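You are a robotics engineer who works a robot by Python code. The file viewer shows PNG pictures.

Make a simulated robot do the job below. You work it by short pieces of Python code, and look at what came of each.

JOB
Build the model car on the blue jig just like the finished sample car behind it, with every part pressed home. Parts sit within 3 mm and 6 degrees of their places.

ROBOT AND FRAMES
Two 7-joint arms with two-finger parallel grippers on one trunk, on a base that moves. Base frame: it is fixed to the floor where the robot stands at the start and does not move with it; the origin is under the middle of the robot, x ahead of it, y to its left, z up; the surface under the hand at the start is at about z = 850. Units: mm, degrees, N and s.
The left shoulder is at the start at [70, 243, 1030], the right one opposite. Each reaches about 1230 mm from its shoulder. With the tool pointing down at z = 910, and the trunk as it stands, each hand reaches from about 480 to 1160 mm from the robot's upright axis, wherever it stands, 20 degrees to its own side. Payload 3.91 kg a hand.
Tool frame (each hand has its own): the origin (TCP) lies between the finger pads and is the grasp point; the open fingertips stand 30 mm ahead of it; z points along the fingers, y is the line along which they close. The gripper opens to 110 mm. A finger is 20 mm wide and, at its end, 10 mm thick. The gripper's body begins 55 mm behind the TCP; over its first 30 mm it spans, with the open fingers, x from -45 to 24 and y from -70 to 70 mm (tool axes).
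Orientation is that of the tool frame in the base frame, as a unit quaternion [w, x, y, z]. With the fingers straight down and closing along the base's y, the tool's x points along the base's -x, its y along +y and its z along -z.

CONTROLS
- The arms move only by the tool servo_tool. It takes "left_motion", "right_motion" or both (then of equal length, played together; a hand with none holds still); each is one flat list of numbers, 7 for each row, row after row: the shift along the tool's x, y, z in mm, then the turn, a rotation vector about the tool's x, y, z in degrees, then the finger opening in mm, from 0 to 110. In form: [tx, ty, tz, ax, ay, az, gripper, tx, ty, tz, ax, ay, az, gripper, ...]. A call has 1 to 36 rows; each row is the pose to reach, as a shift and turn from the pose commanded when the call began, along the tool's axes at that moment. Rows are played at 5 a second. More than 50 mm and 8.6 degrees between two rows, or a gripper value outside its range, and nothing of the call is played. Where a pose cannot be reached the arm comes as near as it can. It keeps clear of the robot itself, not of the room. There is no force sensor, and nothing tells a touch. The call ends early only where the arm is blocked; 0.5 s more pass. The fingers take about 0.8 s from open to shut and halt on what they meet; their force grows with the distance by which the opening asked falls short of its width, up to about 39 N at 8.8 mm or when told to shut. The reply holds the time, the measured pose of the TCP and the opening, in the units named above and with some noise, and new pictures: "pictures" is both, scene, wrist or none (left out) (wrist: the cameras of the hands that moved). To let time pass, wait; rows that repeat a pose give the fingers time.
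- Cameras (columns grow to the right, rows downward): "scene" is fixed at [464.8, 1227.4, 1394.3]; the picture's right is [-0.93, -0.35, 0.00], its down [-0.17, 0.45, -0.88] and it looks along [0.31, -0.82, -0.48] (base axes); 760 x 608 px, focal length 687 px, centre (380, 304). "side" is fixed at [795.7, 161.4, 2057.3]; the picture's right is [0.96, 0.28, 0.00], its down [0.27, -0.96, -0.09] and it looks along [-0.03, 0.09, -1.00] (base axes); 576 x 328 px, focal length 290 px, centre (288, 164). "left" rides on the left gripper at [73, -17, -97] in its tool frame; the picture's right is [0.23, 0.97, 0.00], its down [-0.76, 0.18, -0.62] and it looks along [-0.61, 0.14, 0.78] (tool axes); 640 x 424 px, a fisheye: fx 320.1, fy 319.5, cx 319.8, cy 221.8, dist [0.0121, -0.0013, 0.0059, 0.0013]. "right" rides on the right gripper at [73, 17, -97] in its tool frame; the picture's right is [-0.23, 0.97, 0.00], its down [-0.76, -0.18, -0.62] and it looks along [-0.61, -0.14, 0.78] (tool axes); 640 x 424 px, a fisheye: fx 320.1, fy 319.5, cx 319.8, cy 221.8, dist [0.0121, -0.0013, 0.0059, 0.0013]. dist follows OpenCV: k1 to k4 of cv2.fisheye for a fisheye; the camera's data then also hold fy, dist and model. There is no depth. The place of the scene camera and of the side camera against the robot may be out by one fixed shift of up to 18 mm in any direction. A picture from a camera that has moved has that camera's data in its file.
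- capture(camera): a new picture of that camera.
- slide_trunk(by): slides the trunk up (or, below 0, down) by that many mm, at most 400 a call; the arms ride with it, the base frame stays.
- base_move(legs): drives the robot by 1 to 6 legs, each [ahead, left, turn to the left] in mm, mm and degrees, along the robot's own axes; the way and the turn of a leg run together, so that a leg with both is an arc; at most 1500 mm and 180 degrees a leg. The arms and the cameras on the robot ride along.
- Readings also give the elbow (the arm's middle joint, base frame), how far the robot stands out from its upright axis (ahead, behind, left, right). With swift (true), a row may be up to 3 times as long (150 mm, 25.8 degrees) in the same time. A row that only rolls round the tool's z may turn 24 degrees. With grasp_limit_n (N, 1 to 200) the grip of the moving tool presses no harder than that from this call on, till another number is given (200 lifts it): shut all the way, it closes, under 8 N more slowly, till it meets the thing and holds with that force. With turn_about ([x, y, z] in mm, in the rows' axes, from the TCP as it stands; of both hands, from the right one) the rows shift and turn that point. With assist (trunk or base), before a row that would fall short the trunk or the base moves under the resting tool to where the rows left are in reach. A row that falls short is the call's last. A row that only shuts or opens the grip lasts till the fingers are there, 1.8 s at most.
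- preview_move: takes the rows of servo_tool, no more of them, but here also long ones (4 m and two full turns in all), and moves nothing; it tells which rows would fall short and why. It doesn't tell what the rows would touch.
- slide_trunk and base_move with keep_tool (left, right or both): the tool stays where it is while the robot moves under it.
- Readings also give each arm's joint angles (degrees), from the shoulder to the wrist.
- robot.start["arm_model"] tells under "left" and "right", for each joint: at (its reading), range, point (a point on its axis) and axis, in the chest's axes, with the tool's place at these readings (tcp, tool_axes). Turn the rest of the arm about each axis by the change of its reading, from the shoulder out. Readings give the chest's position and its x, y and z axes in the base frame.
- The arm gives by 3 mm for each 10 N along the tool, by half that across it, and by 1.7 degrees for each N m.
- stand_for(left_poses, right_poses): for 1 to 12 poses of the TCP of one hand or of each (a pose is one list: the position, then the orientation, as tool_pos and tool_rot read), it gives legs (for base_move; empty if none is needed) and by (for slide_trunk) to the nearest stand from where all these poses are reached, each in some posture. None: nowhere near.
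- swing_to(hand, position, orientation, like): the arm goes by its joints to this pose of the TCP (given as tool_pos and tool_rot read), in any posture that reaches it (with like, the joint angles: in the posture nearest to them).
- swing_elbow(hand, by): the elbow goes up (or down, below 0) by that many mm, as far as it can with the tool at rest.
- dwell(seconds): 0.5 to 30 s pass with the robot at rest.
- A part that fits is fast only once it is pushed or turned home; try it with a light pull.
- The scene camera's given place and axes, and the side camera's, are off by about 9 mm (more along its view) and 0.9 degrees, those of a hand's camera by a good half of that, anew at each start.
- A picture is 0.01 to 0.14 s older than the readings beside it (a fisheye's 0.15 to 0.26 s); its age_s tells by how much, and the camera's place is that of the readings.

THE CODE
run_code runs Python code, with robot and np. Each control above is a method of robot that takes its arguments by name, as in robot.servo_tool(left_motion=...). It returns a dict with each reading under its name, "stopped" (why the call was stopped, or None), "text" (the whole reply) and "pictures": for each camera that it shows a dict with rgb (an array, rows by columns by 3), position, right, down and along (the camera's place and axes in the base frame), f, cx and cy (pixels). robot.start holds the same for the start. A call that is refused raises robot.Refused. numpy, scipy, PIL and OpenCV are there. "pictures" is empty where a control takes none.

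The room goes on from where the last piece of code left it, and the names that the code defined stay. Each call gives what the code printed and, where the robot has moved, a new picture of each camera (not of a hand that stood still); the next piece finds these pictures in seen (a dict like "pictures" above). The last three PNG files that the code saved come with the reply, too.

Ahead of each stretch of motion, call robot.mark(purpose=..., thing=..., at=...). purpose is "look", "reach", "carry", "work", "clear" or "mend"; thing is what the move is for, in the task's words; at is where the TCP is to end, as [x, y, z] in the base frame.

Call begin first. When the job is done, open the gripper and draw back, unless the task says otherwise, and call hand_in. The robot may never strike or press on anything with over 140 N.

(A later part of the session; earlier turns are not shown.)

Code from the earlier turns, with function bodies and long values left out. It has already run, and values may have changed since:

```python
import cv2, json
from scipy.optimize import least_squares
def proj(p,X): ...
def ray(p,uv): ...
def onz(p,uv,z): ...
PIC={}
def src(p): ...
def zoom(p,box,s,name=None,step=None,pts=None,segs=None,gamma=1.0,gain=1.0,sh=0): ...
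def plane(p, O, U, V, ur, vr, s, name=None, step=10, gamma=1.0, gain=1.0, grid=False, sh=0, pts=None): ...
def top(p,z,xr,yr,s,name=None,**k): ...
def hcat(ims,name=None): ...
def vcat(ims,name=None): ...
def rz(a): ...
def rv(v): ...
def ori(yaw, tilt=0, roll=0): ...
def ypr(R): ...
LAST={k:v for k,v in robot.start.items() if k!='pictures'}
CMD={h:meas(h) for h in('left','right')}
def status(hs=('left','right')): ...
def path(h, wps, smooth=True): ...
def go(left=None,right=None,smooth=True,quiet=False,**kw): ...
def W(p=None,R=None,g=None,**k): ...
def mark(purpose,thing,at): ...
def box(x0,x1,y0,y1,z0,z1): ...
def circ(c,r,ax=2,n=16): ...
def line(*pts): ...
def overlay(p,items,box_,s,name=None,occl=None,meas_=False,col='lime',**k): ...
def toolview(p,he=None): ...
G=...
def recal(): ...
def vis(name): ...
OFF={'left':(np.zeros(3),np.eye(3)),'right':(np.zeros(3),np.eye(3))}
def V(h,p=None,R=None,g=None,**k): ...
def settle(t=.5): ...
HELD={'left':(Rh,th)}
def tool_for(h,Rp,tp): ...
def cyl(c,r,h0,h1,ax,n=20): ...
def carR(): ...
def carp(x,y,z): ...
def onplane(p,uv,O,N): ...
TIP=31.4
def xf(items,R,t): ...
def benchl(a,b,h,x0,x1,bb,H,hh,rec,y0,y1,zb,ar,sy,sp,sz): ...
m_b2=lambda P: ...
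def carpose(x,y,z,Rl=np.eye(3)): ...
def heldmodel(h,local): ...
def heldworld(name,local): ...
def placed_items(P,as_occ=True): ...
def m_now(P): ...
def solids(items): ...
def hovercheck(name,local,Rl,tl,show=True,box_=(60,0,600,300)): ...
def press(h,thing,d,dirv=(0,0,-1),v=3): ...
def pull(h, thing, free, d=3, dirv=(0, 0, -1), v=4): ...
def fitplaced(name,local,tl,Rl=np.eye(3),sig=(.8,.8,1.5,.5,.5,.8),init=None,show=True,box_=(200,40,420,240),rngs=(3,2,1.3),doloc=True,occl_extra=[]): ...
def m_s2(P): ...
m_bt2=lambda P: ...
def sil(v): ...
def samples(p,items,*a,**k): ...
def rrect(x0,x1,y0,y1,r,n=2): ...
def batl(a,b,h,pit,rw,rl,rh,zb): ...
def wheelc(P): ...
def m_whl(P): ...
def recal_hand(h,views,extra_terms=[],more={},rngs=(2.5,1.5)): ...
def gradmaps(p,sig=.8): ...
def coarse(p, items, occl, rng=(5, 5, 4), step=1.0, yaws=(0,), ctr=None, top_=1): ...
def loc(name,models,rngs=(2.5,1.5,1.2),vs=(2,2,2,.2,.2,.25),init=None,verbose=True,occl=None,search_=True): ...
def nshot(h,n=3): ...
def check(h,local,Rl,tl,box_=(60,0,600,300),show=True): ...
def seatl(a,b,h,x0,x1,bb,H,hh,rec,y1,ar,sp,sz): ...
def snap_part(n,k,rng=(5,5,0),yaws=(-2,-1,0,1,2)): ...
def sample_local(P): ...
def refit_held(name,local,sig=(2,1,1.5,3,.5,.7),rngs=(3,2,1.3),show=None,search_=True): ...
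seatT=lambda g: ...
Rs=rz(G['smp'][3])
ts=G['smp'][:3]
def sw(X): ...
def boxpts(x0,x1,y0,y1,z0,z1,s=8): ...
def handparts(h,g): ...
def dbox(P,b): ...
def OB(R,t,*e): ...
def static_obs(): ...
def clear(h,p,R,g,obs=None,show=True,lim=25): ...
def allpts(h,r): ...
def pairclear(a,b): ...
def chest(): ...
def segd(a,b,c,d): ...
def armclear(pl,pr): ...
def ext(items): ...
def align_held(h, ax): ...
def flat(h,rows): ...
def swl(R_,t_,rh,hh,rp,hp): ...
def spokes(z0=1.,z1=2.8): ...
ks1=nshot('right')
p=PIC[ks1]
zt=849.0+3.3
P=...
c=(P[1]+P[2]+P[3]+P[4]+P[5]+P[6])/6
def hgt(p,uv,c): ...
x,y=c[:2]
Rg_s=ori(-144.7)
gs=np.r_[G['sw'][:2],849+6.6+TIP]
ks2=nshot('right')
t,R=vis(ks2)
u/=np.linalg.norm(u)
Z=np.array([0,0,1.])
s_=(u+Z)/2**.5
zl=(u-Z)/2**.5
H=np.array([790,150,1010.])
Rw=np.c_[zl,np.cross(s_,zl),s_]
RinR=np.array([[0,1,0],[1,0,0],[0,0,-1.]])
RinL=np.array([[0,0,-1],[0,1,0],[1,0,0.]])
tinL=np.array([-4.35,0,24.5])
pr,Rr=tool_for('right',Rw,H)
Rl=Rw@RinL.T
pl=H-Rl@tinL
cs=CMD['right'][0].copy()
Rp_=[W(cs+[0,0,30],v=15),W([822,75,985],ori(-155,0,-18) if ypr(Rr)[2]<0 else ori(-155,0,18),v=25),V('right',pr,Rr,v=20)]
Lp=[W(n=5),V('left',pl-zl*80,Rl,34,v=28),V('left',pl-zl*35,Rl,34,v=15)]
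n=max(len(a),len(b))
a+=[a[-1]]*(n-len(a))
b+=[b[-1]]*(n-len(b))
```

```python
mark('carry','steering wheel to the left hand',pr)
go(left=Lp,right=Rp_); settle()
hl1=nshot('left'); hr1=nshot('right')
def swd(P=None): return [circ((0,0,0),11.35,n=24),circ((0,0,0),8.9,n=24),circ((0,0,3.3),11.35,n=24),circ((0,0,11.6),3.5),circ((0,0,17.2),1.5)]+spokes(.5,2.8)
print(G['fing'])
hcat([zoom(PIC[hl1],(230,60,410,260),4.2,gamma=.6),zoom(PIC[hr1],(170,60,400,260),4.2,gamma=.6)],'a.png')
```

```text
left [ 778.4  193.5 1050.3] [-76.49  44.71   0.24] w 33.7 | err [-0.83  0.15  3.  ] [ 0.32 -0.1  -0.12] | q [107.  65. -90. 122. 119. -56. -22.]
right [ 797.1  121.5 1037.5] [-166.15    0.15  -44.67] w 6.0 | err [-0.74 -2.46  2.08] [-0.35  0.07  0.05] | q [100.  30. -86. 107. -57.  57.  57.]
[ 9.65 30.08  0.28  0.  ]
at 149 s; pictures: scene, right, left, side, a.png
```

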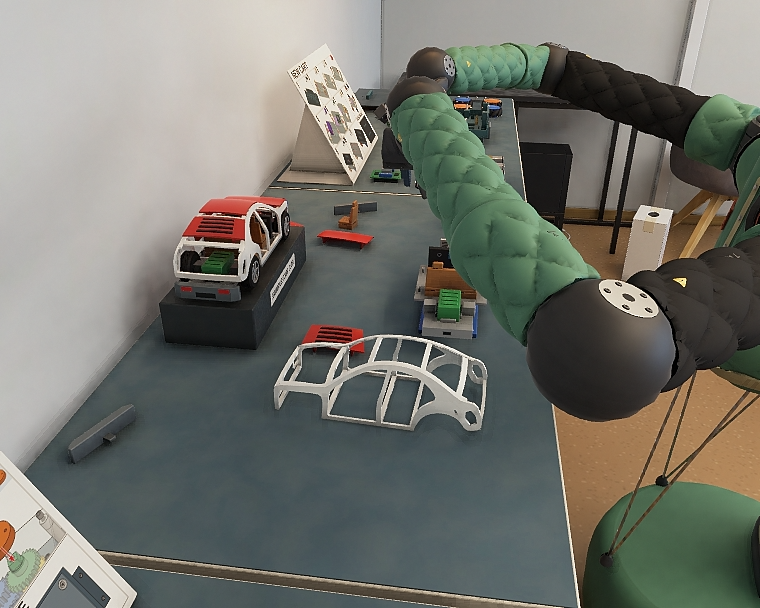

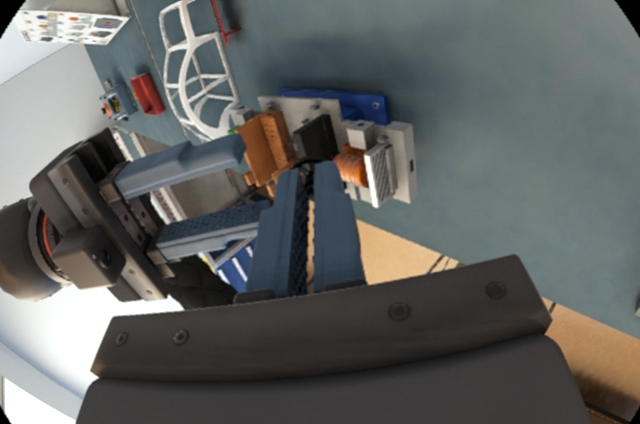

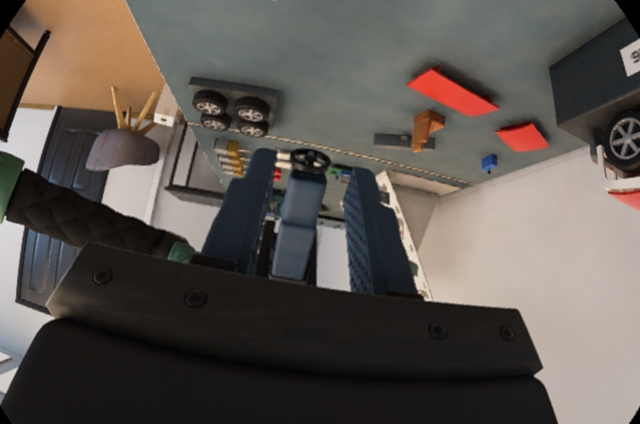

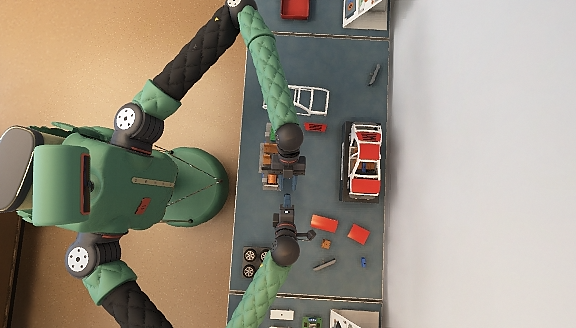

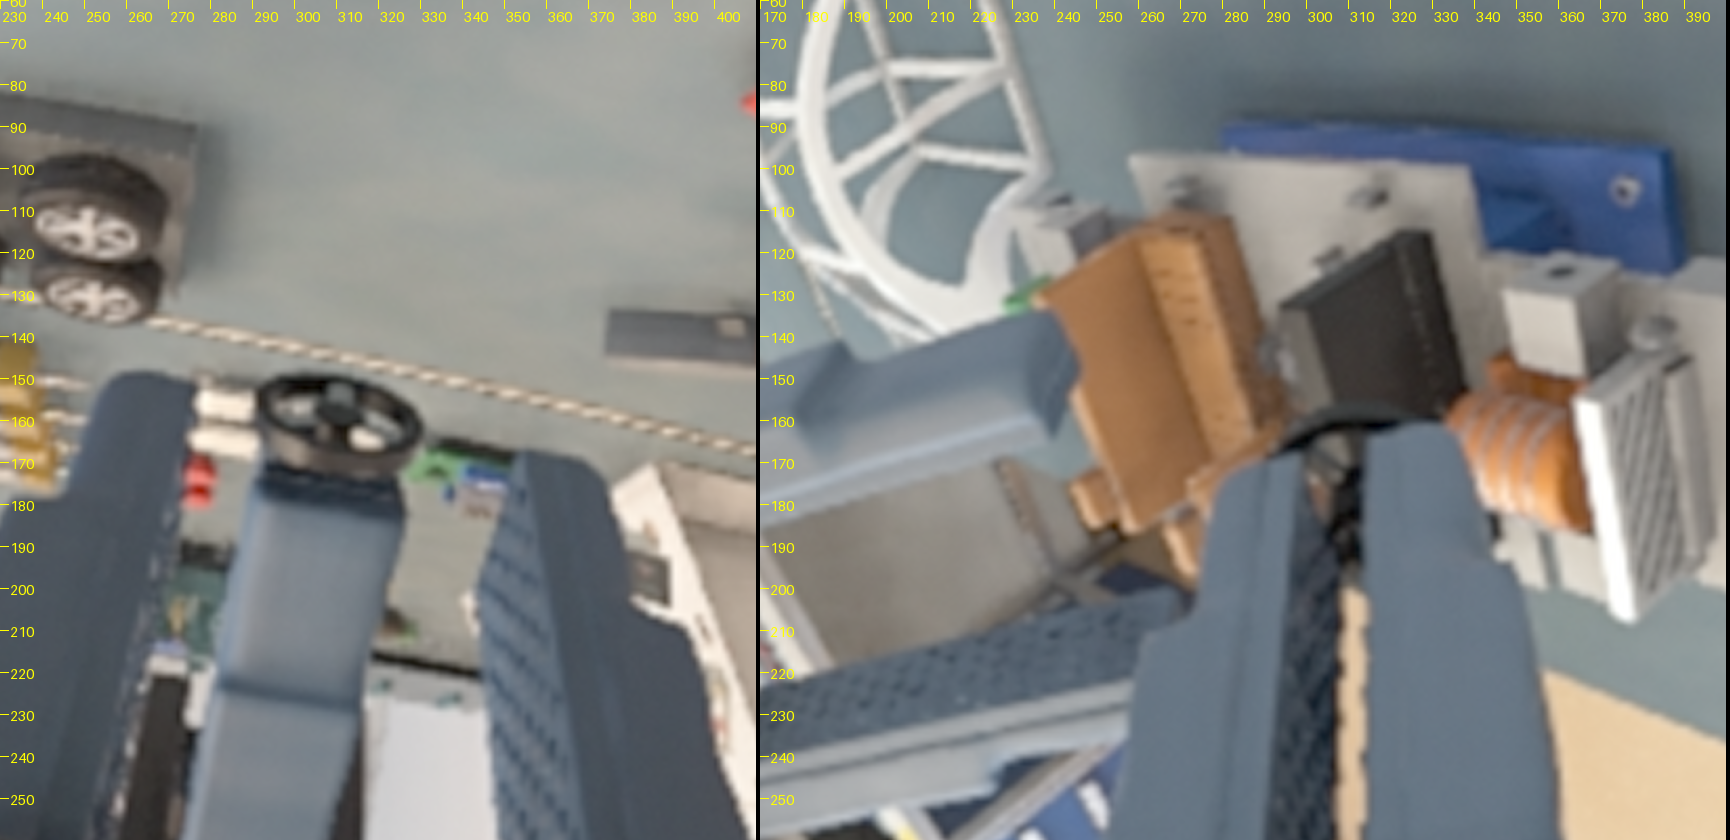

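```python
def fingm(w):
    s=[]
    for g in(-1,1):
        y=sorted([g*(w/2+.28),g*(w/2+9.9)]); s.append(box(-9.65,9.65,*y,2,30.08))
    return s
def relnom(kl,kr):
    (a,A),(b,B)=PIC[kl]['cmd'],PIC[kr]['cmd']; a=a-OFF['left'][0]; b=b-OFF['right'][0]; return A.T@B,A.T@(b-a)
def hand_models(kl,kr):
    R0,t0=relnom(kl,kr); Rh,th=HELD['right']; c=t0+R0@th
    def rel(P): d=rv(P['ho'][3:]); return d@R0,c+P['ho'][:3]+d@(t0-c)
    ring=[circ((0,0,0),11.35,n=10*2),circ((0,0,0),8.9,n=20)]
    def mL(P): R,t=rel(P); return xf(xf(ring,Rh,th)+fingm(PIC[kr]['w']),R,t)
    def mR(P): R,t=rel(P); return xf(fingm(PIC[kl]['w']),R.T,-R.T@t)
    def win(P): R,t=rel(P); return R@Rh,t+R@th
    return mL,mR,win
G['ho']=np.zeros(6); mL,mR,win=hand_models(hl1,hr1); qL,qR=toolview(PIC[hl1]),toolview(PIC[hr1])
hcat([overlay(qL,mL(G),(260,130,360,250),7,gamma=.6,occl=[]),overlay(qR,mR(G),(160,110,300,260),5.6,gamma=.6,occl=[])],'a.png'); print(win(G))
```

```text
(array([[ 0.,  0., -1.],
       [ 0.,  1.,  0.],
       [ 1., -0.,  0.]]), array([-4.35, -0.  , 59.5 ]))
at 149 s; pictures: a.png
```

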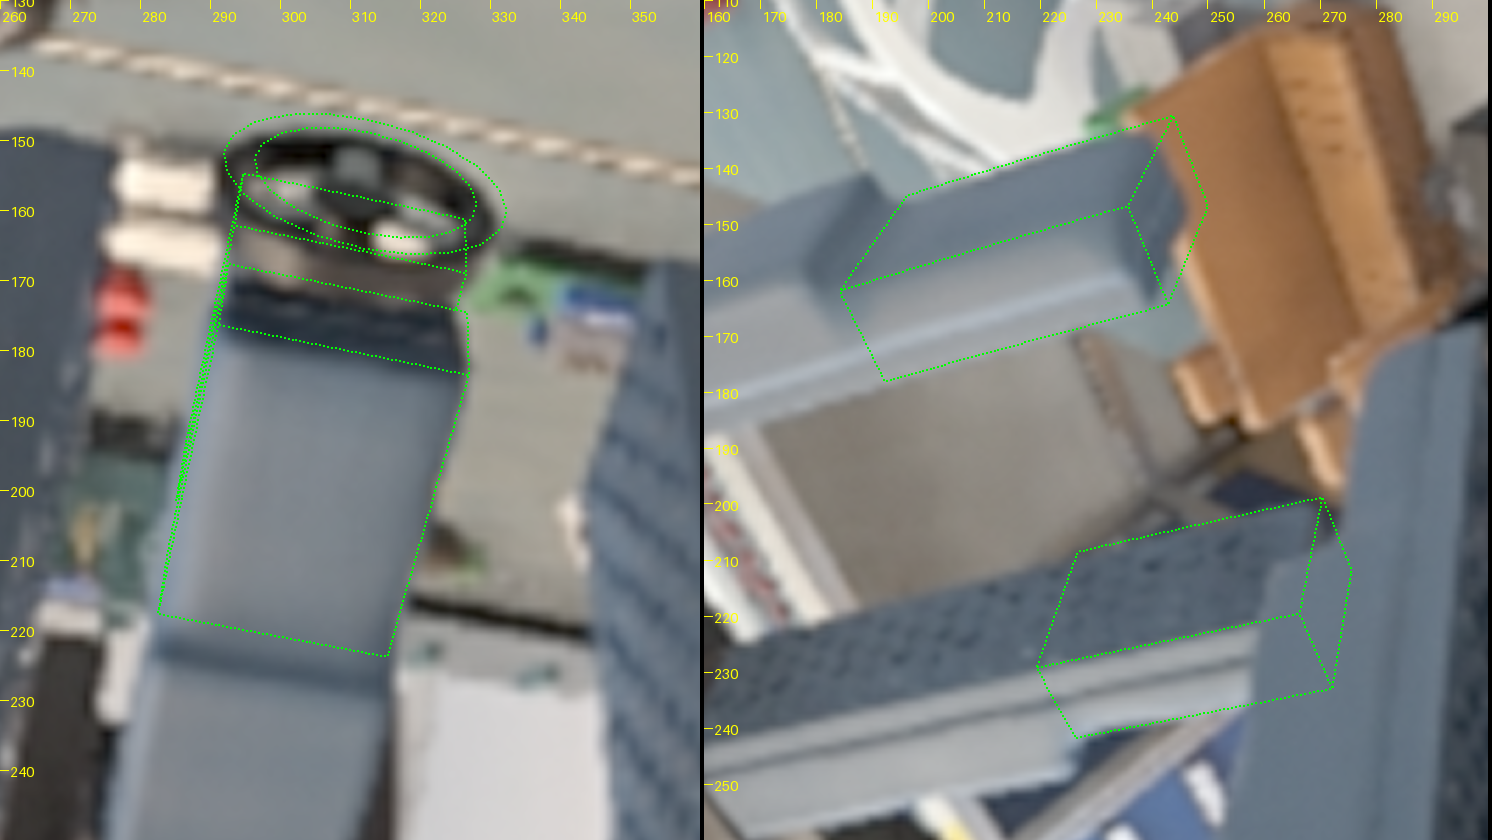

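```python
pL,RL_=CMD['left']
mark('reach','steering wheel (ring, hand-over)',pl)
go(left=[W(pL+RL_@[-1.2,-0.7,14],v=8),W(pL+RL_@[-1.2,-0.7,35.3],v=7)],quiet=True); settle()
hl2=nshot('left'); hr2=nshot('right')
G['ho']=np.array([-1.2,-.7,.3,0,0,0]); mL,mR,win=hand_models(hl2,hr2); qL,qR=toolview(PIC[hl2]),toolview(PIC[hr2])
vcat([hcat([zoom(qL,(260,150,360,250),7,gamma=.6),zoom(qR,(225,110,345,230),5.83,gamma=.6)]),hcat([overlay(qL,mL(G),(260,150,360,250),7,gamma=.6,occl=[]),overlay(qR,mR(G)+xf(swd(),*HELD['right']),(225,110,345,230),5.83,gamma=.6,occl=[])])],'a.png'); print(win(G))
```

```text
(array([[-0.,  0., -1.],
       [ 0.,  1.,  0.],
       [ 1., -0.,  0.]]), array([-4.35, -0.  , 24.5 ]))
at 151 s; pictures: scene, left, side, a.png
```

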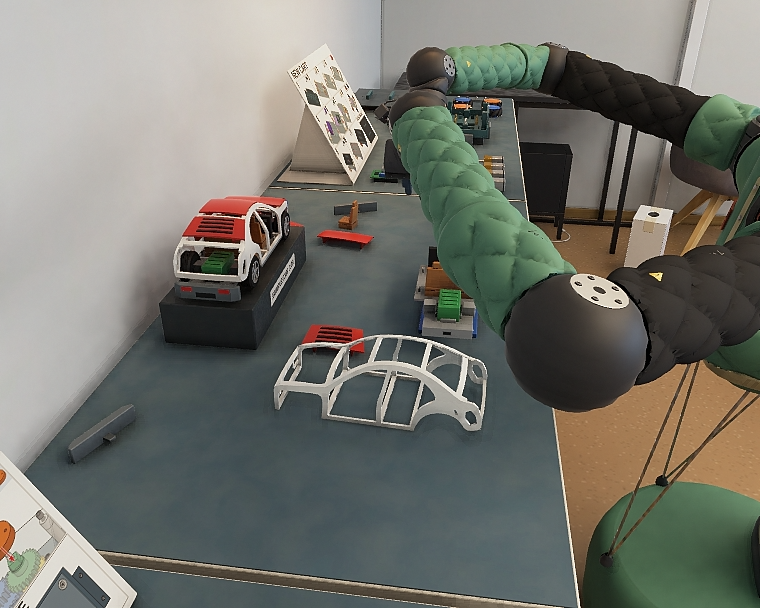

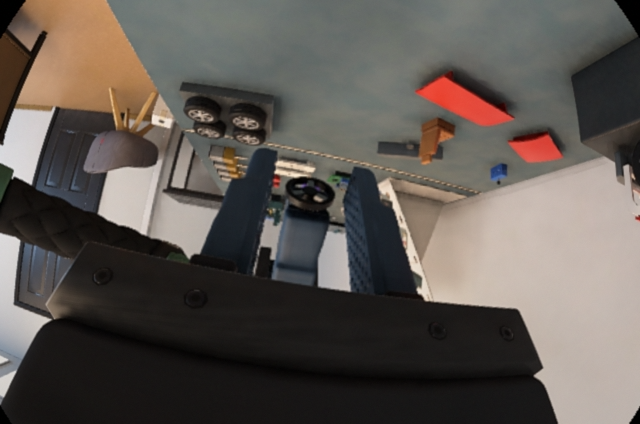

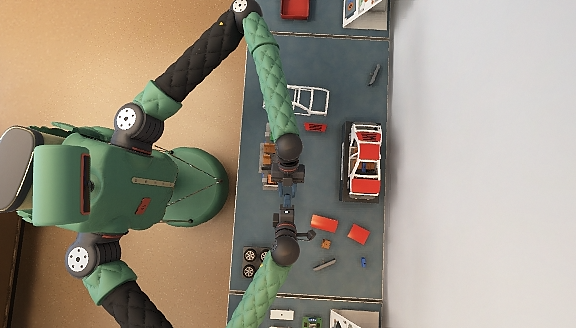

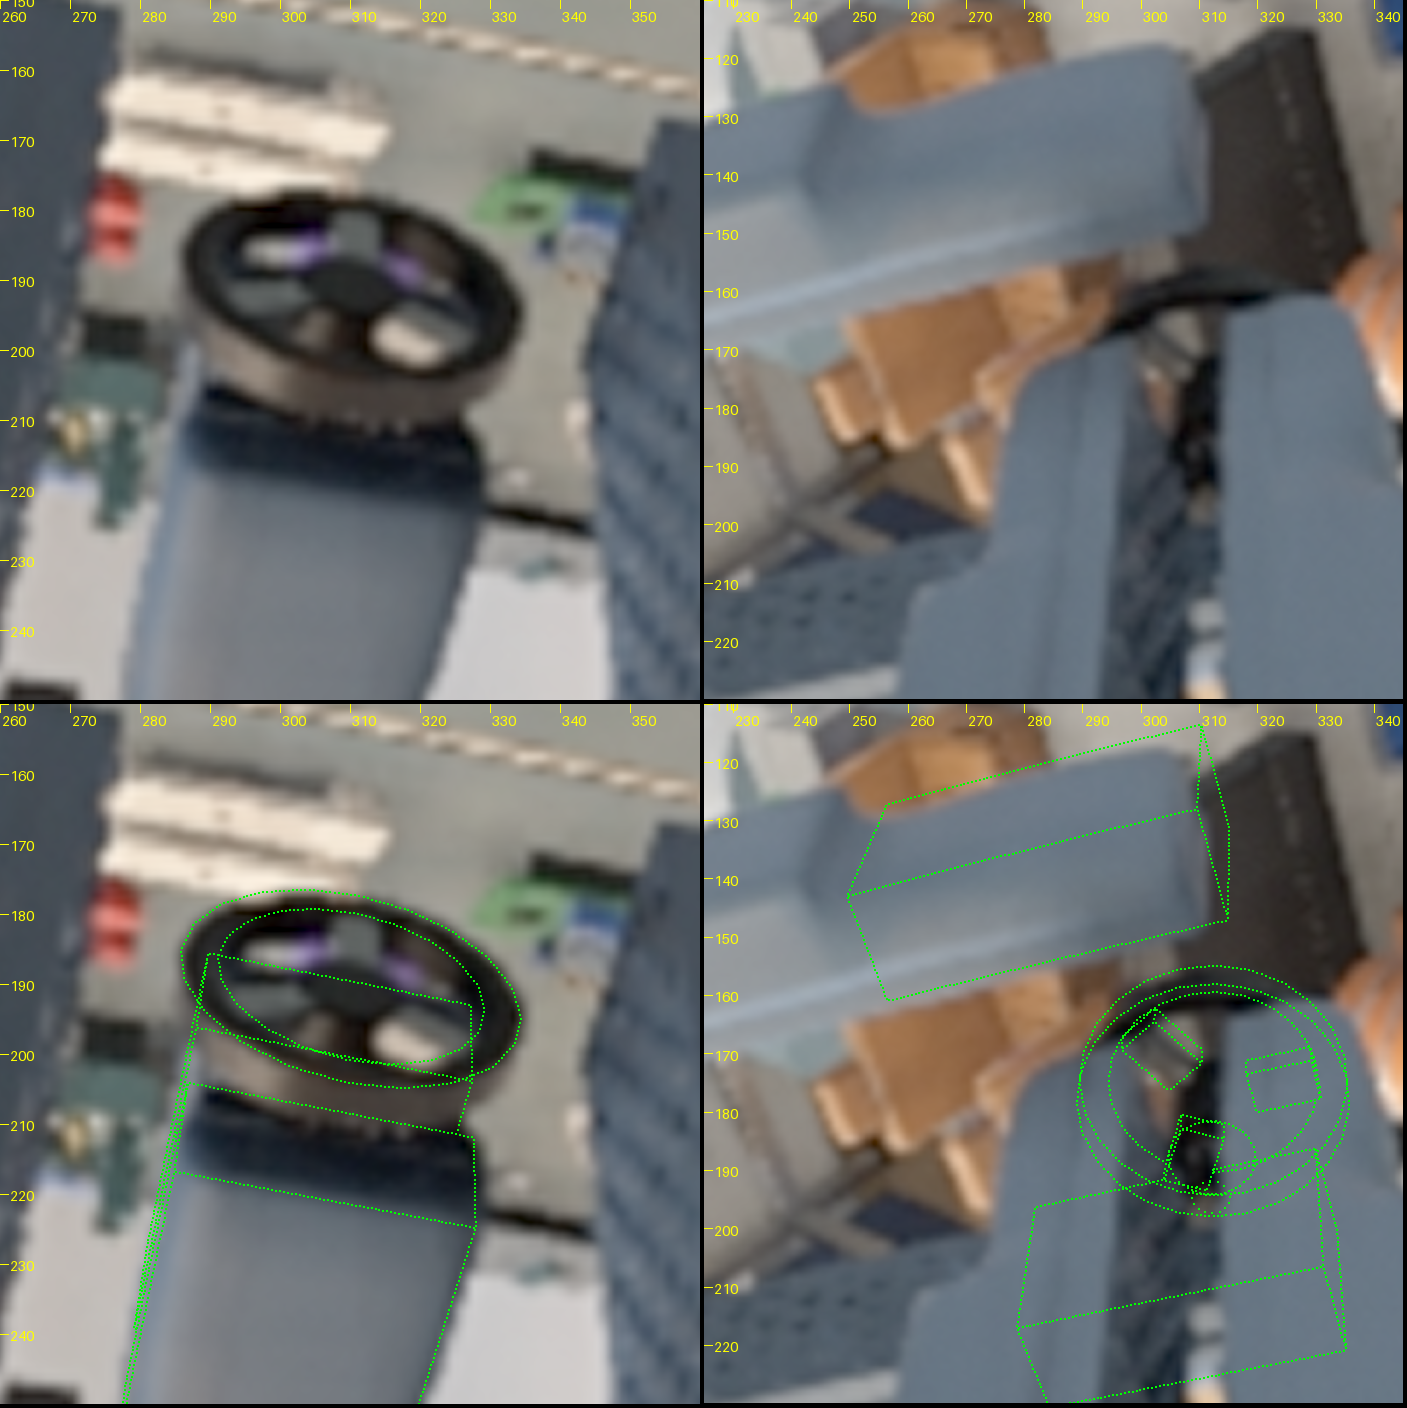

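```python
mark('reach','steering wheel (ring, hand-over)',pl)
go(left=[W(CMD['left'][0]+RL_@[0,0,1.2],g=25,n=2),W(g=12,n=3),W(g=0,n=1),W(n=1)],quiet=True,smooth=False); print(LAST['left_gripper_width'])
settle(); hl3=nshot('left')
if 19<LAST['left_gripper_width']<24:
    mark('clear','steering wheel (hub)',pr+s_*20)
    go(right=[W(g=20,n=2),W(CMD['right'][0]+s_*22,g=30,v=8)],quiet=True); settle()
    hl4=nshot('left'); hr4=nshot('right'); status()
    mL,mR,win=hand_models(hl4,hr4); qL,qR=toolview(PIC[hl4]),toolview(PIC[hr4])
    hcat([zoom(toolview(PIC[hl3]),(270,160,350,240),6,gamma=.6),zoom(qL,(270,160,350,240),6,gamma=.6),zoom(qR,(265,100,355,190),5.33,gamma=.6)],'a.png')
```

```text
22.5
left [ 785.4  168.4 1023.8] [-76.03  44.91   0.03] w 22.5 | err [0.49 1.11 1.46] [0.09 0.   0.19] | q [105.  63. -91. 123. 116. -53. -20.]
right [ 800.4  106.6 1053.1] [-166.09   -0.01  -44.76] w 29.8 | err [-1.15 -2.25  2.12] [-0.23 -0.07  0.11] | q [101.  32. -85. 107. -56.  58.  57.]
at 155 s; pictures: scene, right, left, side, a.png
```

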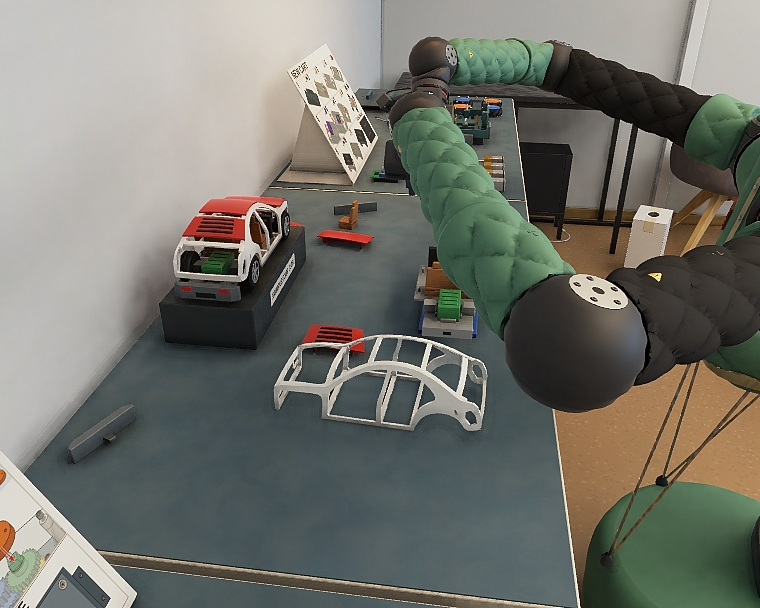

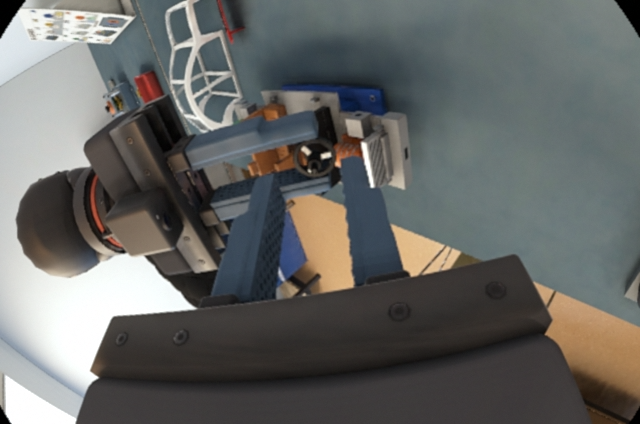

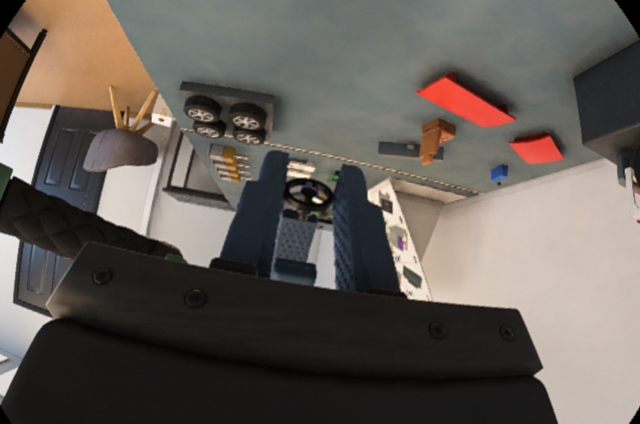

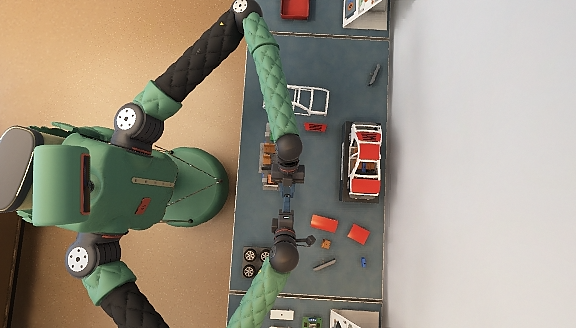

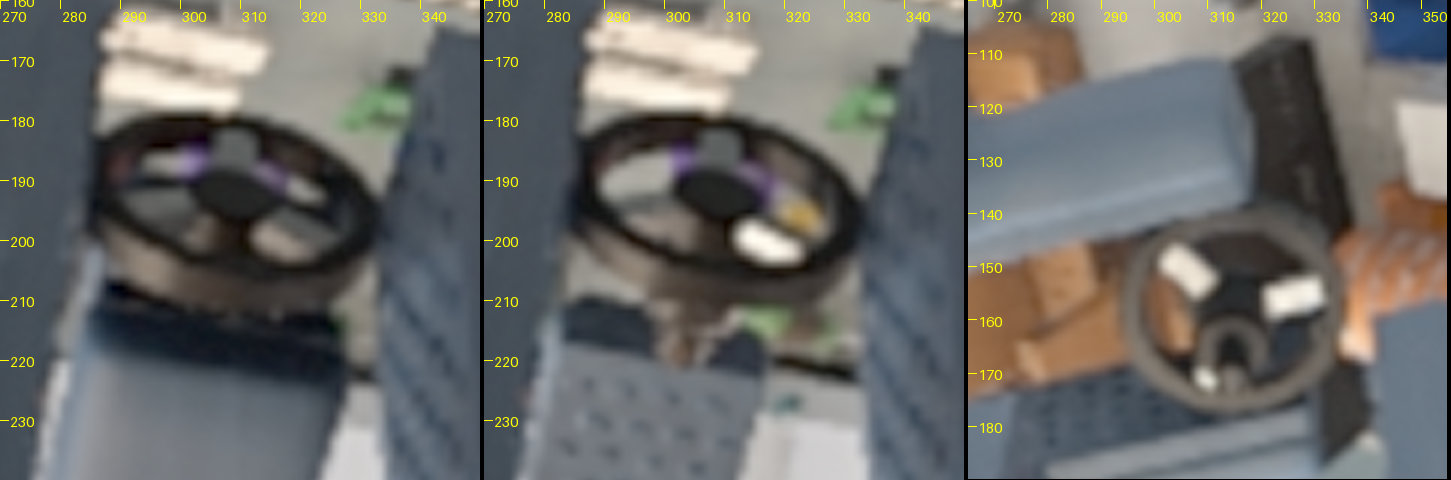

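```python
def ringL(P=None): return [circ((0,0,0),11.35,n=18),circ((0,0,0),8.9,n=18)]
def swfull(): return [circ((0,0,0),11.35,n=36),circ((0,0,0),8.9,n=36),circ((0,0,3.3),11.35,n=36),circ((0,0,11.6),3.5),circ((0,0,17.2),1.5),line((-1.5,0,11.6),(-1.5,0,17.2))]+spokes(.5,2.8)
HELD['left']=(RinL.copy(),np.array([-5.3,0,25.]))
# right view: wheel and left fingers in the right tool frame
R0,t0=relnom(hl4,hr4); Rlr,tlr=R0.T,-R0.T@t0
cR=onplane(qR,(314.3,158.9),[0,0,38.07+22-3.3],[0,0,1])[0]; print('ring front centre in right tool',cR)
def fvis(w): return [box(-9.65,9.65,*sorted([g*(w/2+.28),g*(w/2+9.9)]),2,30.08) for g in(-1,1)]
def show(dl,tw,Rwl=RinL):
    a=overlay(qL,xf(swfull(),Rwl,np.array(tw,float)),(275,165,345,235),10,gamma=.55,occl=[])
    b=overlay(qR,xf(fvis(22.5)+xf(swfull(),Rwl,np.array(tw,float)),Rlr,tlr+Rlr@np.array(dl,float)),(250,100,350,200),7,gamma=.6,occl=[])
    hcat([a,b],'a.png')
show((1.2,.7,-2),(-5.3,0,25))
hcat([zoom(qL,(275,165,345,235),10,gamma=.5),zoom(qR,(250,100,350,200),7,gamma=.6)],'b.png')
```

```text
ring front centre in right tool -1.179280329028316
at 155 s; pictures: a.png, b.png
```

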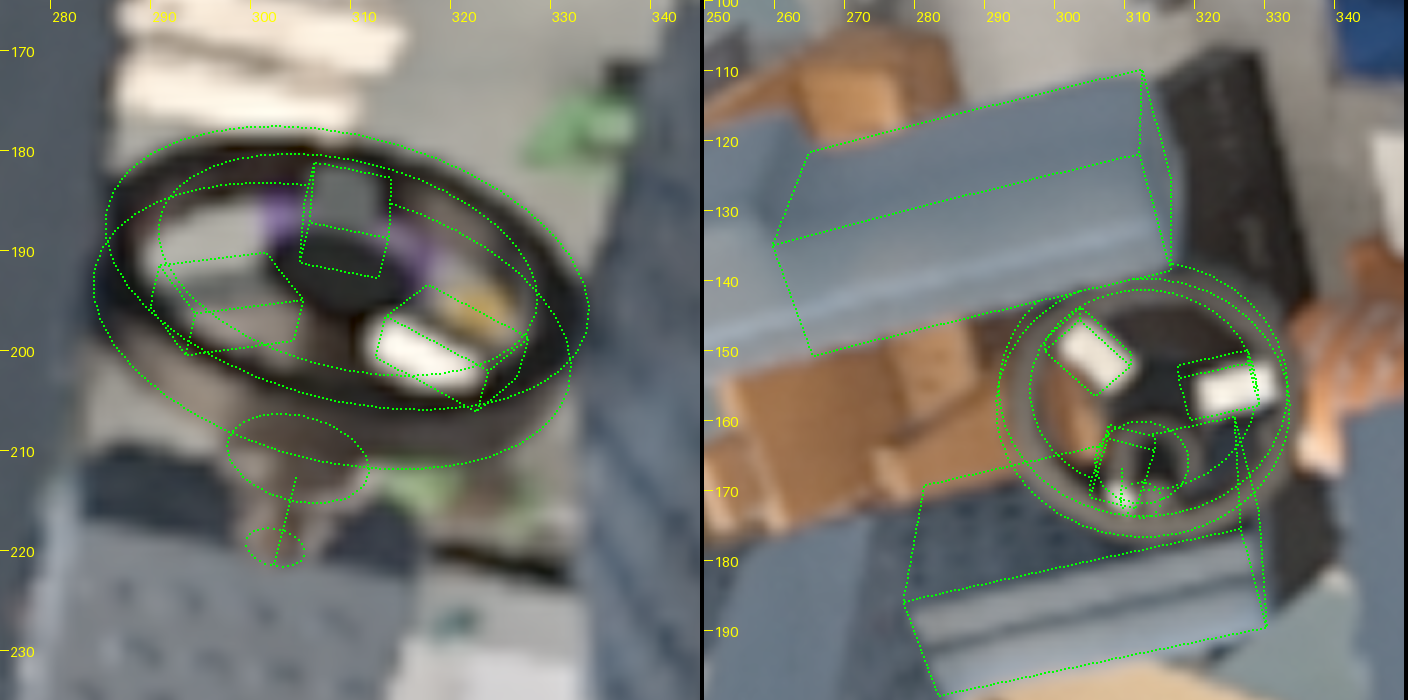

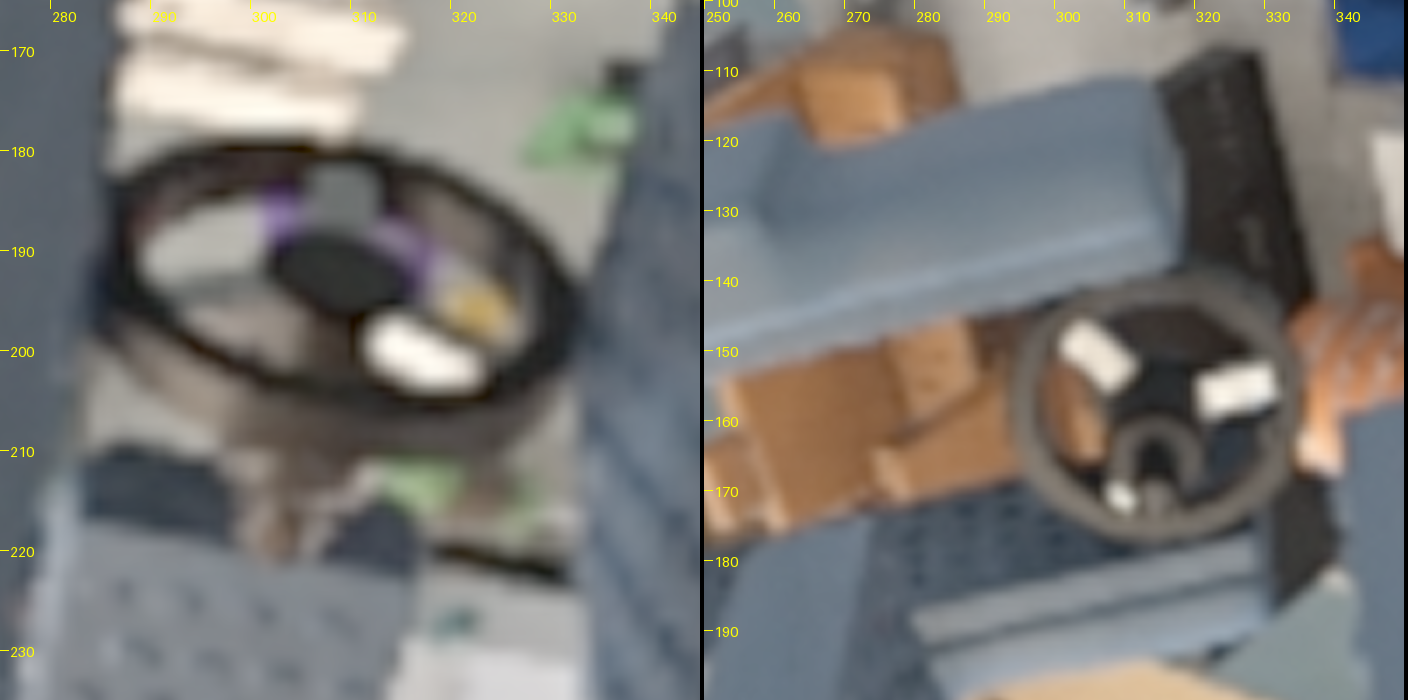

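```python
def polar_edges(q,Rw_,tw,r,z,angs,rng=2.2,sign=0):
    # search the strongest edge across a projected circle
    out=[]; a=src(q).astype(np.float32).mean(2)
    for t in np.radians(angs):
        X=lambda t_,r_:Rw_@np.array([r_*np.cos(t_),r_*np.sin(t_),z])+tw
        uv=proj(q,np.array([X(t,r),X(t+.02,r),X(t,r+.5)])); d=uv[1]-uv[0]; n=np.array([-d[1],d[0]])/np.linalg.norm(d)
        if n@(uv[2]-uv[0])<0: n=-n
        s=np.arange(-rng-.5,rng+.51,.1); P=(uv[0]+s[:,None]*n-.5).astype(np.float32)
        v=cv2.remap(a,P[None,:,0],P[None,:,1],cv2.INTER_CUBIC)[0]**.6; g=(v[10:]-v[:-10])*(sign or 1)
        if not sign: g=abs(g)
        i=g.argmax()
        if 0<i<len(g)-1: out.append((t,r,z,uv[0]+s[i+5]*n,n,g[i]))
    return out
def fit_sw(q,R0_,t0_,prior_z=25.4,it=3,pin=None):
    x=np.zeros(5)
    for _ in range(it):
        Rw_=rv([0,x[3],x[4]])@R0_; tw=t0_+x[:3]
        E=polar_edges(q,Rw_,tw,11.35,0,np.arange(-65,66,8),sign=1)+polar_edges(q,Rw_,tw,11.35,3.3,list(range(125,156,8))+list(range(205,246,8)),sign=1)+polar_edges(q,Rw_,tw,8.9,0,np.arange(120,241,10),sign=-1,rng=1.5)
        def f(x):
            R_=rv([0,x[3],x[4]])@R0_; t_=t0_+x[:3]
            r=[(proj(q,(R_@np.array([r_*np.cos(t),r_*np.sin(t),z])+t_)[None])[0]-m)@n/.4 for t,r_,z,m,n,g in E]
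            pr_=list((proj(q,(R_@[0,0,17.2]+t_)[None])[0]-pin)/.5) if pin is not None else []
            return np.r_[r,pr_,(t_[2]-prior_z)/.5,t_[1]/.25,x[4]/.5]
        s=least_squares(f,x,loss='soft_l1'); x=s.x
    print('n',len(E),'x',x,'rms',np.std(s.fun)); return rv([0,x[3],x[4]])@R0_,t0_+x[:3]
Rh,th=fit_sw(qL,RinL,np.array([-5.5,0,25.4]),pin=(302.6,219.8)); print(th,Rh@[0,0,17.2]+th)
Rh2,th2=fit_sw(qL,RinL,np.array([-5.5,0,25.4])); print(th2,Rh2@[0,0,17.2]+th2)
overlay(qL,xf(swfull(),Rh,th),(275,165,345,235),12,'a.png',gamma=.55,occl=[])
# hole in the dashboard from the left camera behind the car
k='left129'; loc(k,[m_now],vs=(2,2,2,.15,.15,.2))
plane(PIC[k],carp(41,0,0),-carR()[:,1],carR()[:,2],(-45,45),(-2,45),14,'b.png',gamma=.5,gain=1.3,pts=[(-24.3,30),(-41.2,40.4),(41.6,40.4)])
```

```text
n 39 x [-0.85 -0.16  0.39  1.15 -0.51] rms 1.084252429908455
[-6.35 -0.16 25.79] [-23.54  -0.    26.14]
n 38 x [-0.75 -0.19  0.22  1.07 -0.43] rms 1.224247442641275
[-6.25 -0.19 25.62] [-23.45  -0.06  25.94]
left129:51/0.21
   v_left129 [ 1.24 -0.4   3.44 -0.1  -0.01  0.04] +- [0.6  1.24 1.11 0.14 0.14 0.18]
vis left129 [ 750.31  345.18 1074.23] [-76.45  44.95   0.29] cmd-vis [-0.31 -0.18 -4.23] [-0.1   0.19  0.05] read-vis [-1.61  1.22 -2.43] [0.12 0.03 0.04]
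at 155 s; pictures: a.png, b.png
```

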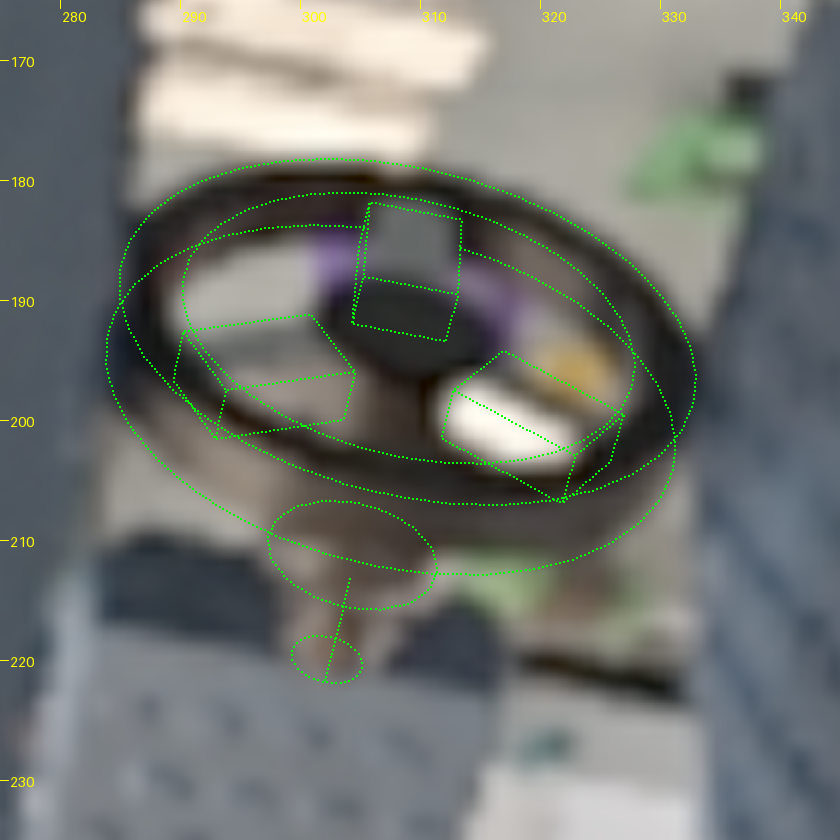

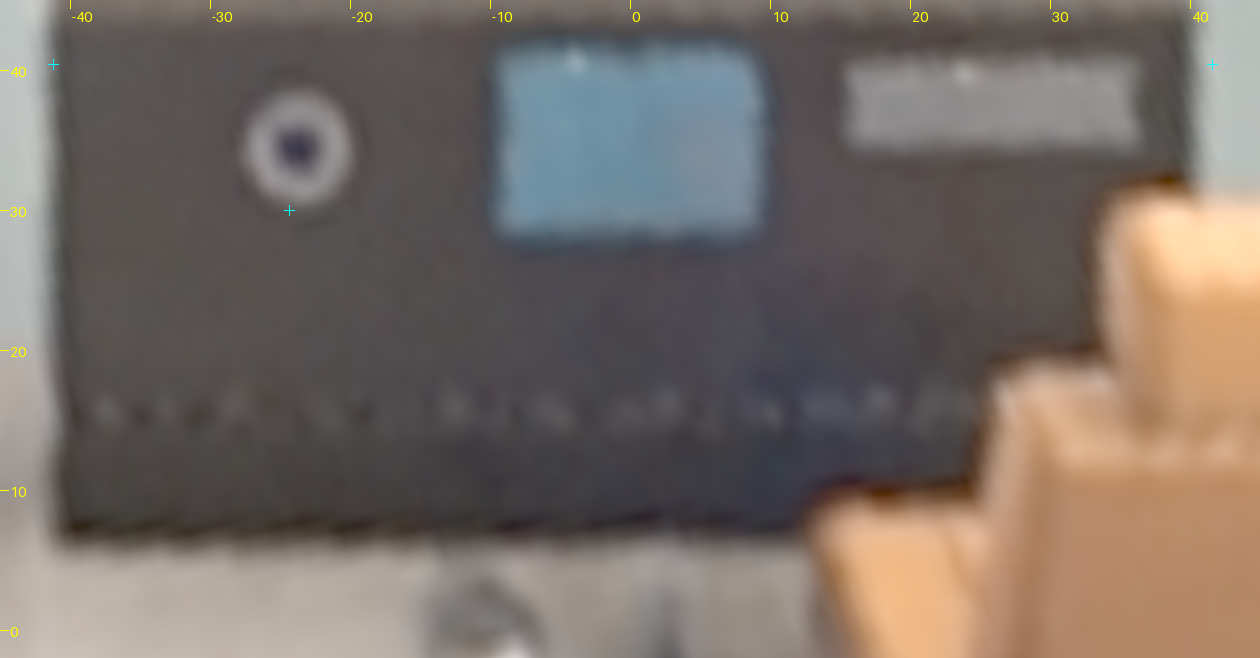

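```python
HELD['left']=(rv([0,1.0,0])@RinL,np.array([-6.05,-0.05,25.6]))
O=sw([0,0,0]); O[2]=849
ims=[plane(PIC[k],O,Rs[:,0],Rs[:,1],(100,520),(-160,160),1.7,step=20,gamma=.8) for k in('right0','right1','side11','left129')]
vcat([hcat(ims[:2]),hcat(ims[2:])],'a.png')
print(Rs.T@(np.r_[G['con'][:2],849]-O))
```

```text
[393.59  35.07   0.  ]
at 155 s; pictures: a.png
```

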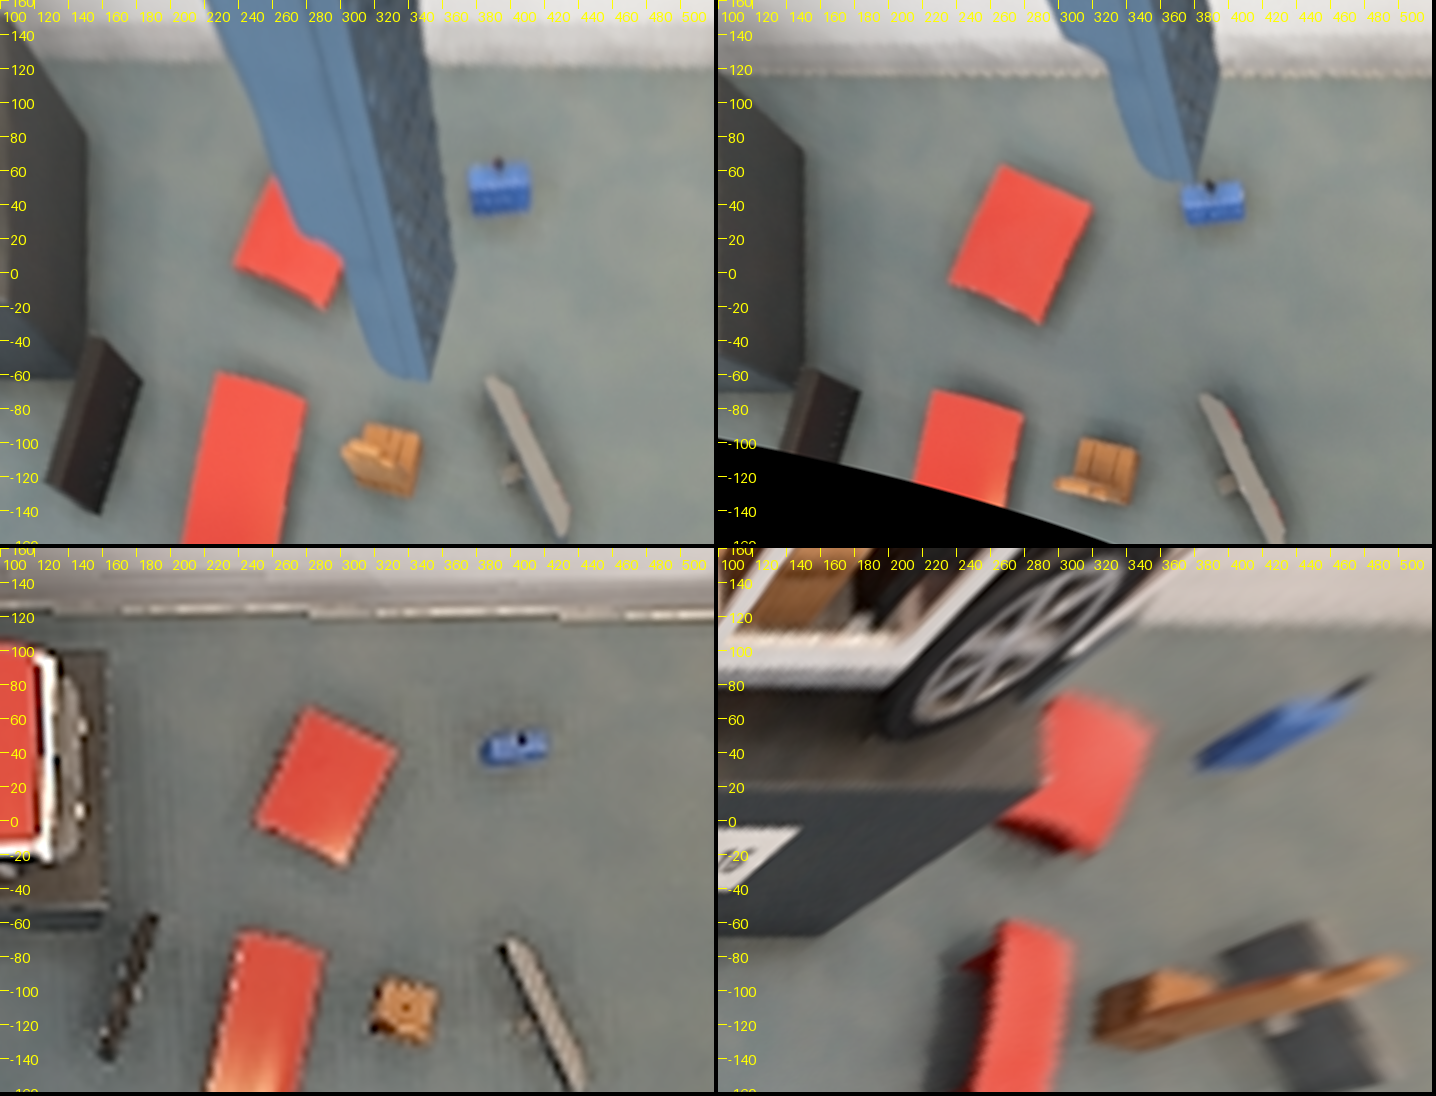

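```python
_so=static_obs
def static_obs():
    o=_so(); o['wall']=OB(Rs,ts,-900,900,117,300,-100,900); return o
RwC=np.array([[0,0,1],[0,1,0],[-1,0,0.]])   # wheel in car frame: shaft +x, spoke down
def swT(tipx,y=23.7,z=29.5): return (tipx-17.2,y,z)
ps,Rsw=tool_for('left',*carpose(*swT(35.5),RwC)); print(ps,ypr(Rsw))
Rg_c=ori(G['con'][2]-180); gc=np.r_[G['con'][:2],849+12+TIP]+rz(G['con'][2])@[5,0,0]
clear('right',gc,Rg_c,26)
OFF['left']=(np.array([-1,0,-2.]),np.eye(3)); OFF['right']=(np.array([1.,-1,-2.5]),np.eye(3))
Rp_=[W(CMD['right'][0]+s_*25,v=25),W([1000,10,1040],ori(-120,0,-15),26,v=42),W([1140,-20,985],Rg_c,v=40),V('right',gc+[0,0,38],Rg_c,v=25)]
Lp=[W(n=1),W([745,235,1020],ori(-76.2,20),v=20),V('left',ps+[0,0,38]-u*3,Rsw,v=20),V('left',ps-u*0,Rsw,v=10)]
a=path('left',Lp); b=path('right',Rp_); print(pairclear(a,b)); print([ (clear('right',x[0],x[1],x[2],show=False,lim=60)+[(99,)])[0][0] for x in b])
n=max(len(a),len(b)); a+=[a[-1]]*(n-len(a)); b+=[b[-1]]*(n-len(b))
print(robot.preview_move(left_motion=flat('left',a),right_motion=flat('right',b))['text'])
def car_obs():
    R=carR(); t=G['car'][:3]
    return {'seatA_back':OB(R,t,-9,4,-39,-9.5,0,48),'seatA_head':OB(R,t,-9,-.5,-32.5,-16,0,57),'seatA':OB(R,t,-5,27.5,-41,-8,0,17),'bench':OB(R,t,-53,-43,-39,39,0,57),'benchc':OB(R,t,-53,-21,-41,41,0,17),'dash':OB(R,t,40.8,50.8,-41.6,41.6,0,40.5)}
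print([ (clear('left',x[0],x[1],23,obs=car_obs(),show=False,lim=60)+[(99,)])[0][0] for x in a])
```

```text
[720.85 266.82 955.22] [-76.2    1.03   0.03]
right [1159.  -18.  892.] [-71.96  -0.     0.  ] [(6.0, 'body', 'wall'), (12.0, 'fing', 'table'), (24.5, 'wrist', 'wall')]
[33, 56, 87, 124, 155, 179, 202, 228, 248, 260, 273, 288, 304, 323, 337, 344, 351, 355]
[99, 99, 99, 99, 99, 99, 99, 99, 99, 99, 99, 99, 53.6, 42.7, 27.4, 17.1, 9.2, 5.3]
every row is in reach
[99, 99, 99, 99, 49.1, 43.0, 35.3, 21.3, 12.6, 10.8, 10.8, 8.4, 5.6, 5.6, 5.6, 5.6, 5.6, 5.6]
at 155 s; pictures: scene, side
```

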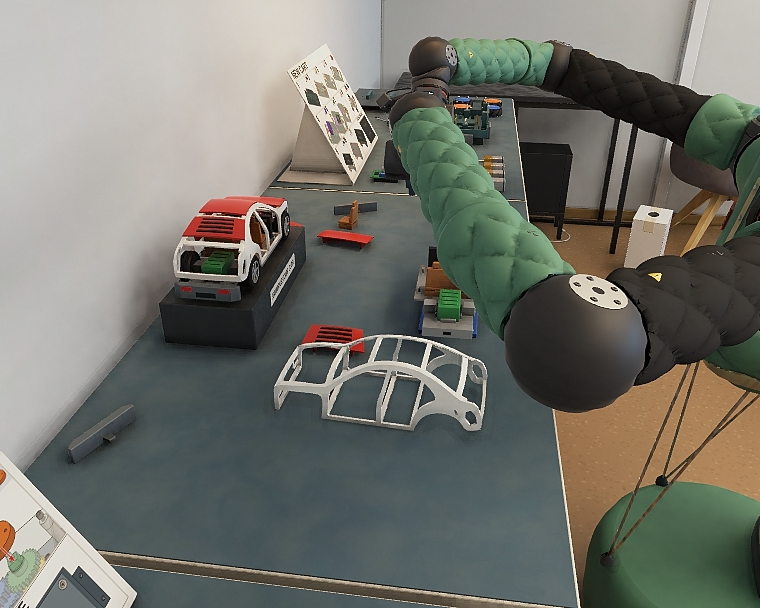

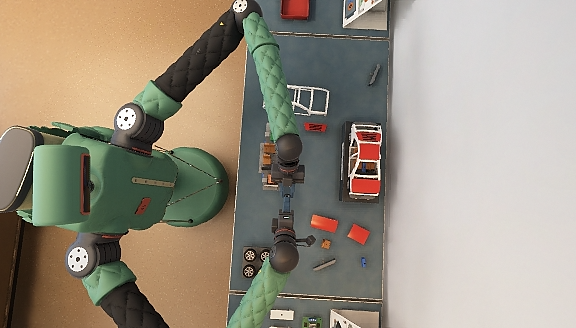

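```python
for r_ in(4,-4):
    R=ori(G['con'][2]-180,0,r_)
    if R[0,2]>0: Rg_c=R
gc=np.r_[G['con'][:2],849+12]+rz(G['con'][2])@[5,0,0]-Rg_c[:,2]*TIP
clear('right',gc,Rg_c,26)
Rp_=[W(CMD['right'][0]+s_*25,v=25),W([1000,10,1040],ori(-120,0,-15),26,v=42),W([1130,-20,985],Rg_c,v=40),V('right',gc-Rg_c[:,2]*38,Rg_c,v=25)]
mark('carry','steering wheel to the dashboard hole (right hand reaches for the console)',ps)
go(left=Lp,right=Rp_); settle(); kw1=nshot('left'); kc1=nshot('right')
def swsol(P): return [cyl((0,0),11.4,0,3.3,2,12),cyl((0,0),3.6,3.3,11.6,2,8),cyl((0,0),1.6,11.6,17.3,2,6)]
hovercheck(kw1,swsol,RwC,swT(41),box_=(160,40,480,300))
zoom(PIC[kw1],(265,160,355,260),10,'b.png',gamma=.55)
```

```text
right [1156.  -19.  892.] [-71.96  -0.     4.  ] [(10.4, 'fing', 'table'), (14.3, 'body', 'wall')]
left [721.1 268.6 954.2] [-76.2    1.18   0.35] w 22.5 | err [1.25 1.78 0.98] [-0.08 -0.35  0.01] | q [ 113.   62. -101.  128.  103.  -90.  -11.]
right [1154.5  -23.   930.4] [-72.09  -0.03   3.94] w 26.1 | err [-0.43 -2.26  2.67] [ 0.02  0.06 -0.13] | q [ 97.  13. -93.  53. -86.  89. -67.]
left141:172/0.16
   v_left141 [ 0.93 -0.69  0.59  0.    0.03  0.13] +- [0.15 0.13 0.12 0.1  0.12 0.05]
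vis left141 [719.97 269.03 954.56] [-75.88   1.19   0.35] cmd-vis [-0.12 -2.21 -1.33] [ 0.08  0.35 -0.33] read-vis [ 1.23 -0.33 -0.46] [ 0.    0.01 -0.31]
part off target (car axes) [-7.78 -0.15 -0.65] rot [ 0.33 -0.16  0.33]
at 160 s; pictures: scene, right, left, side, a.png, b.png
```

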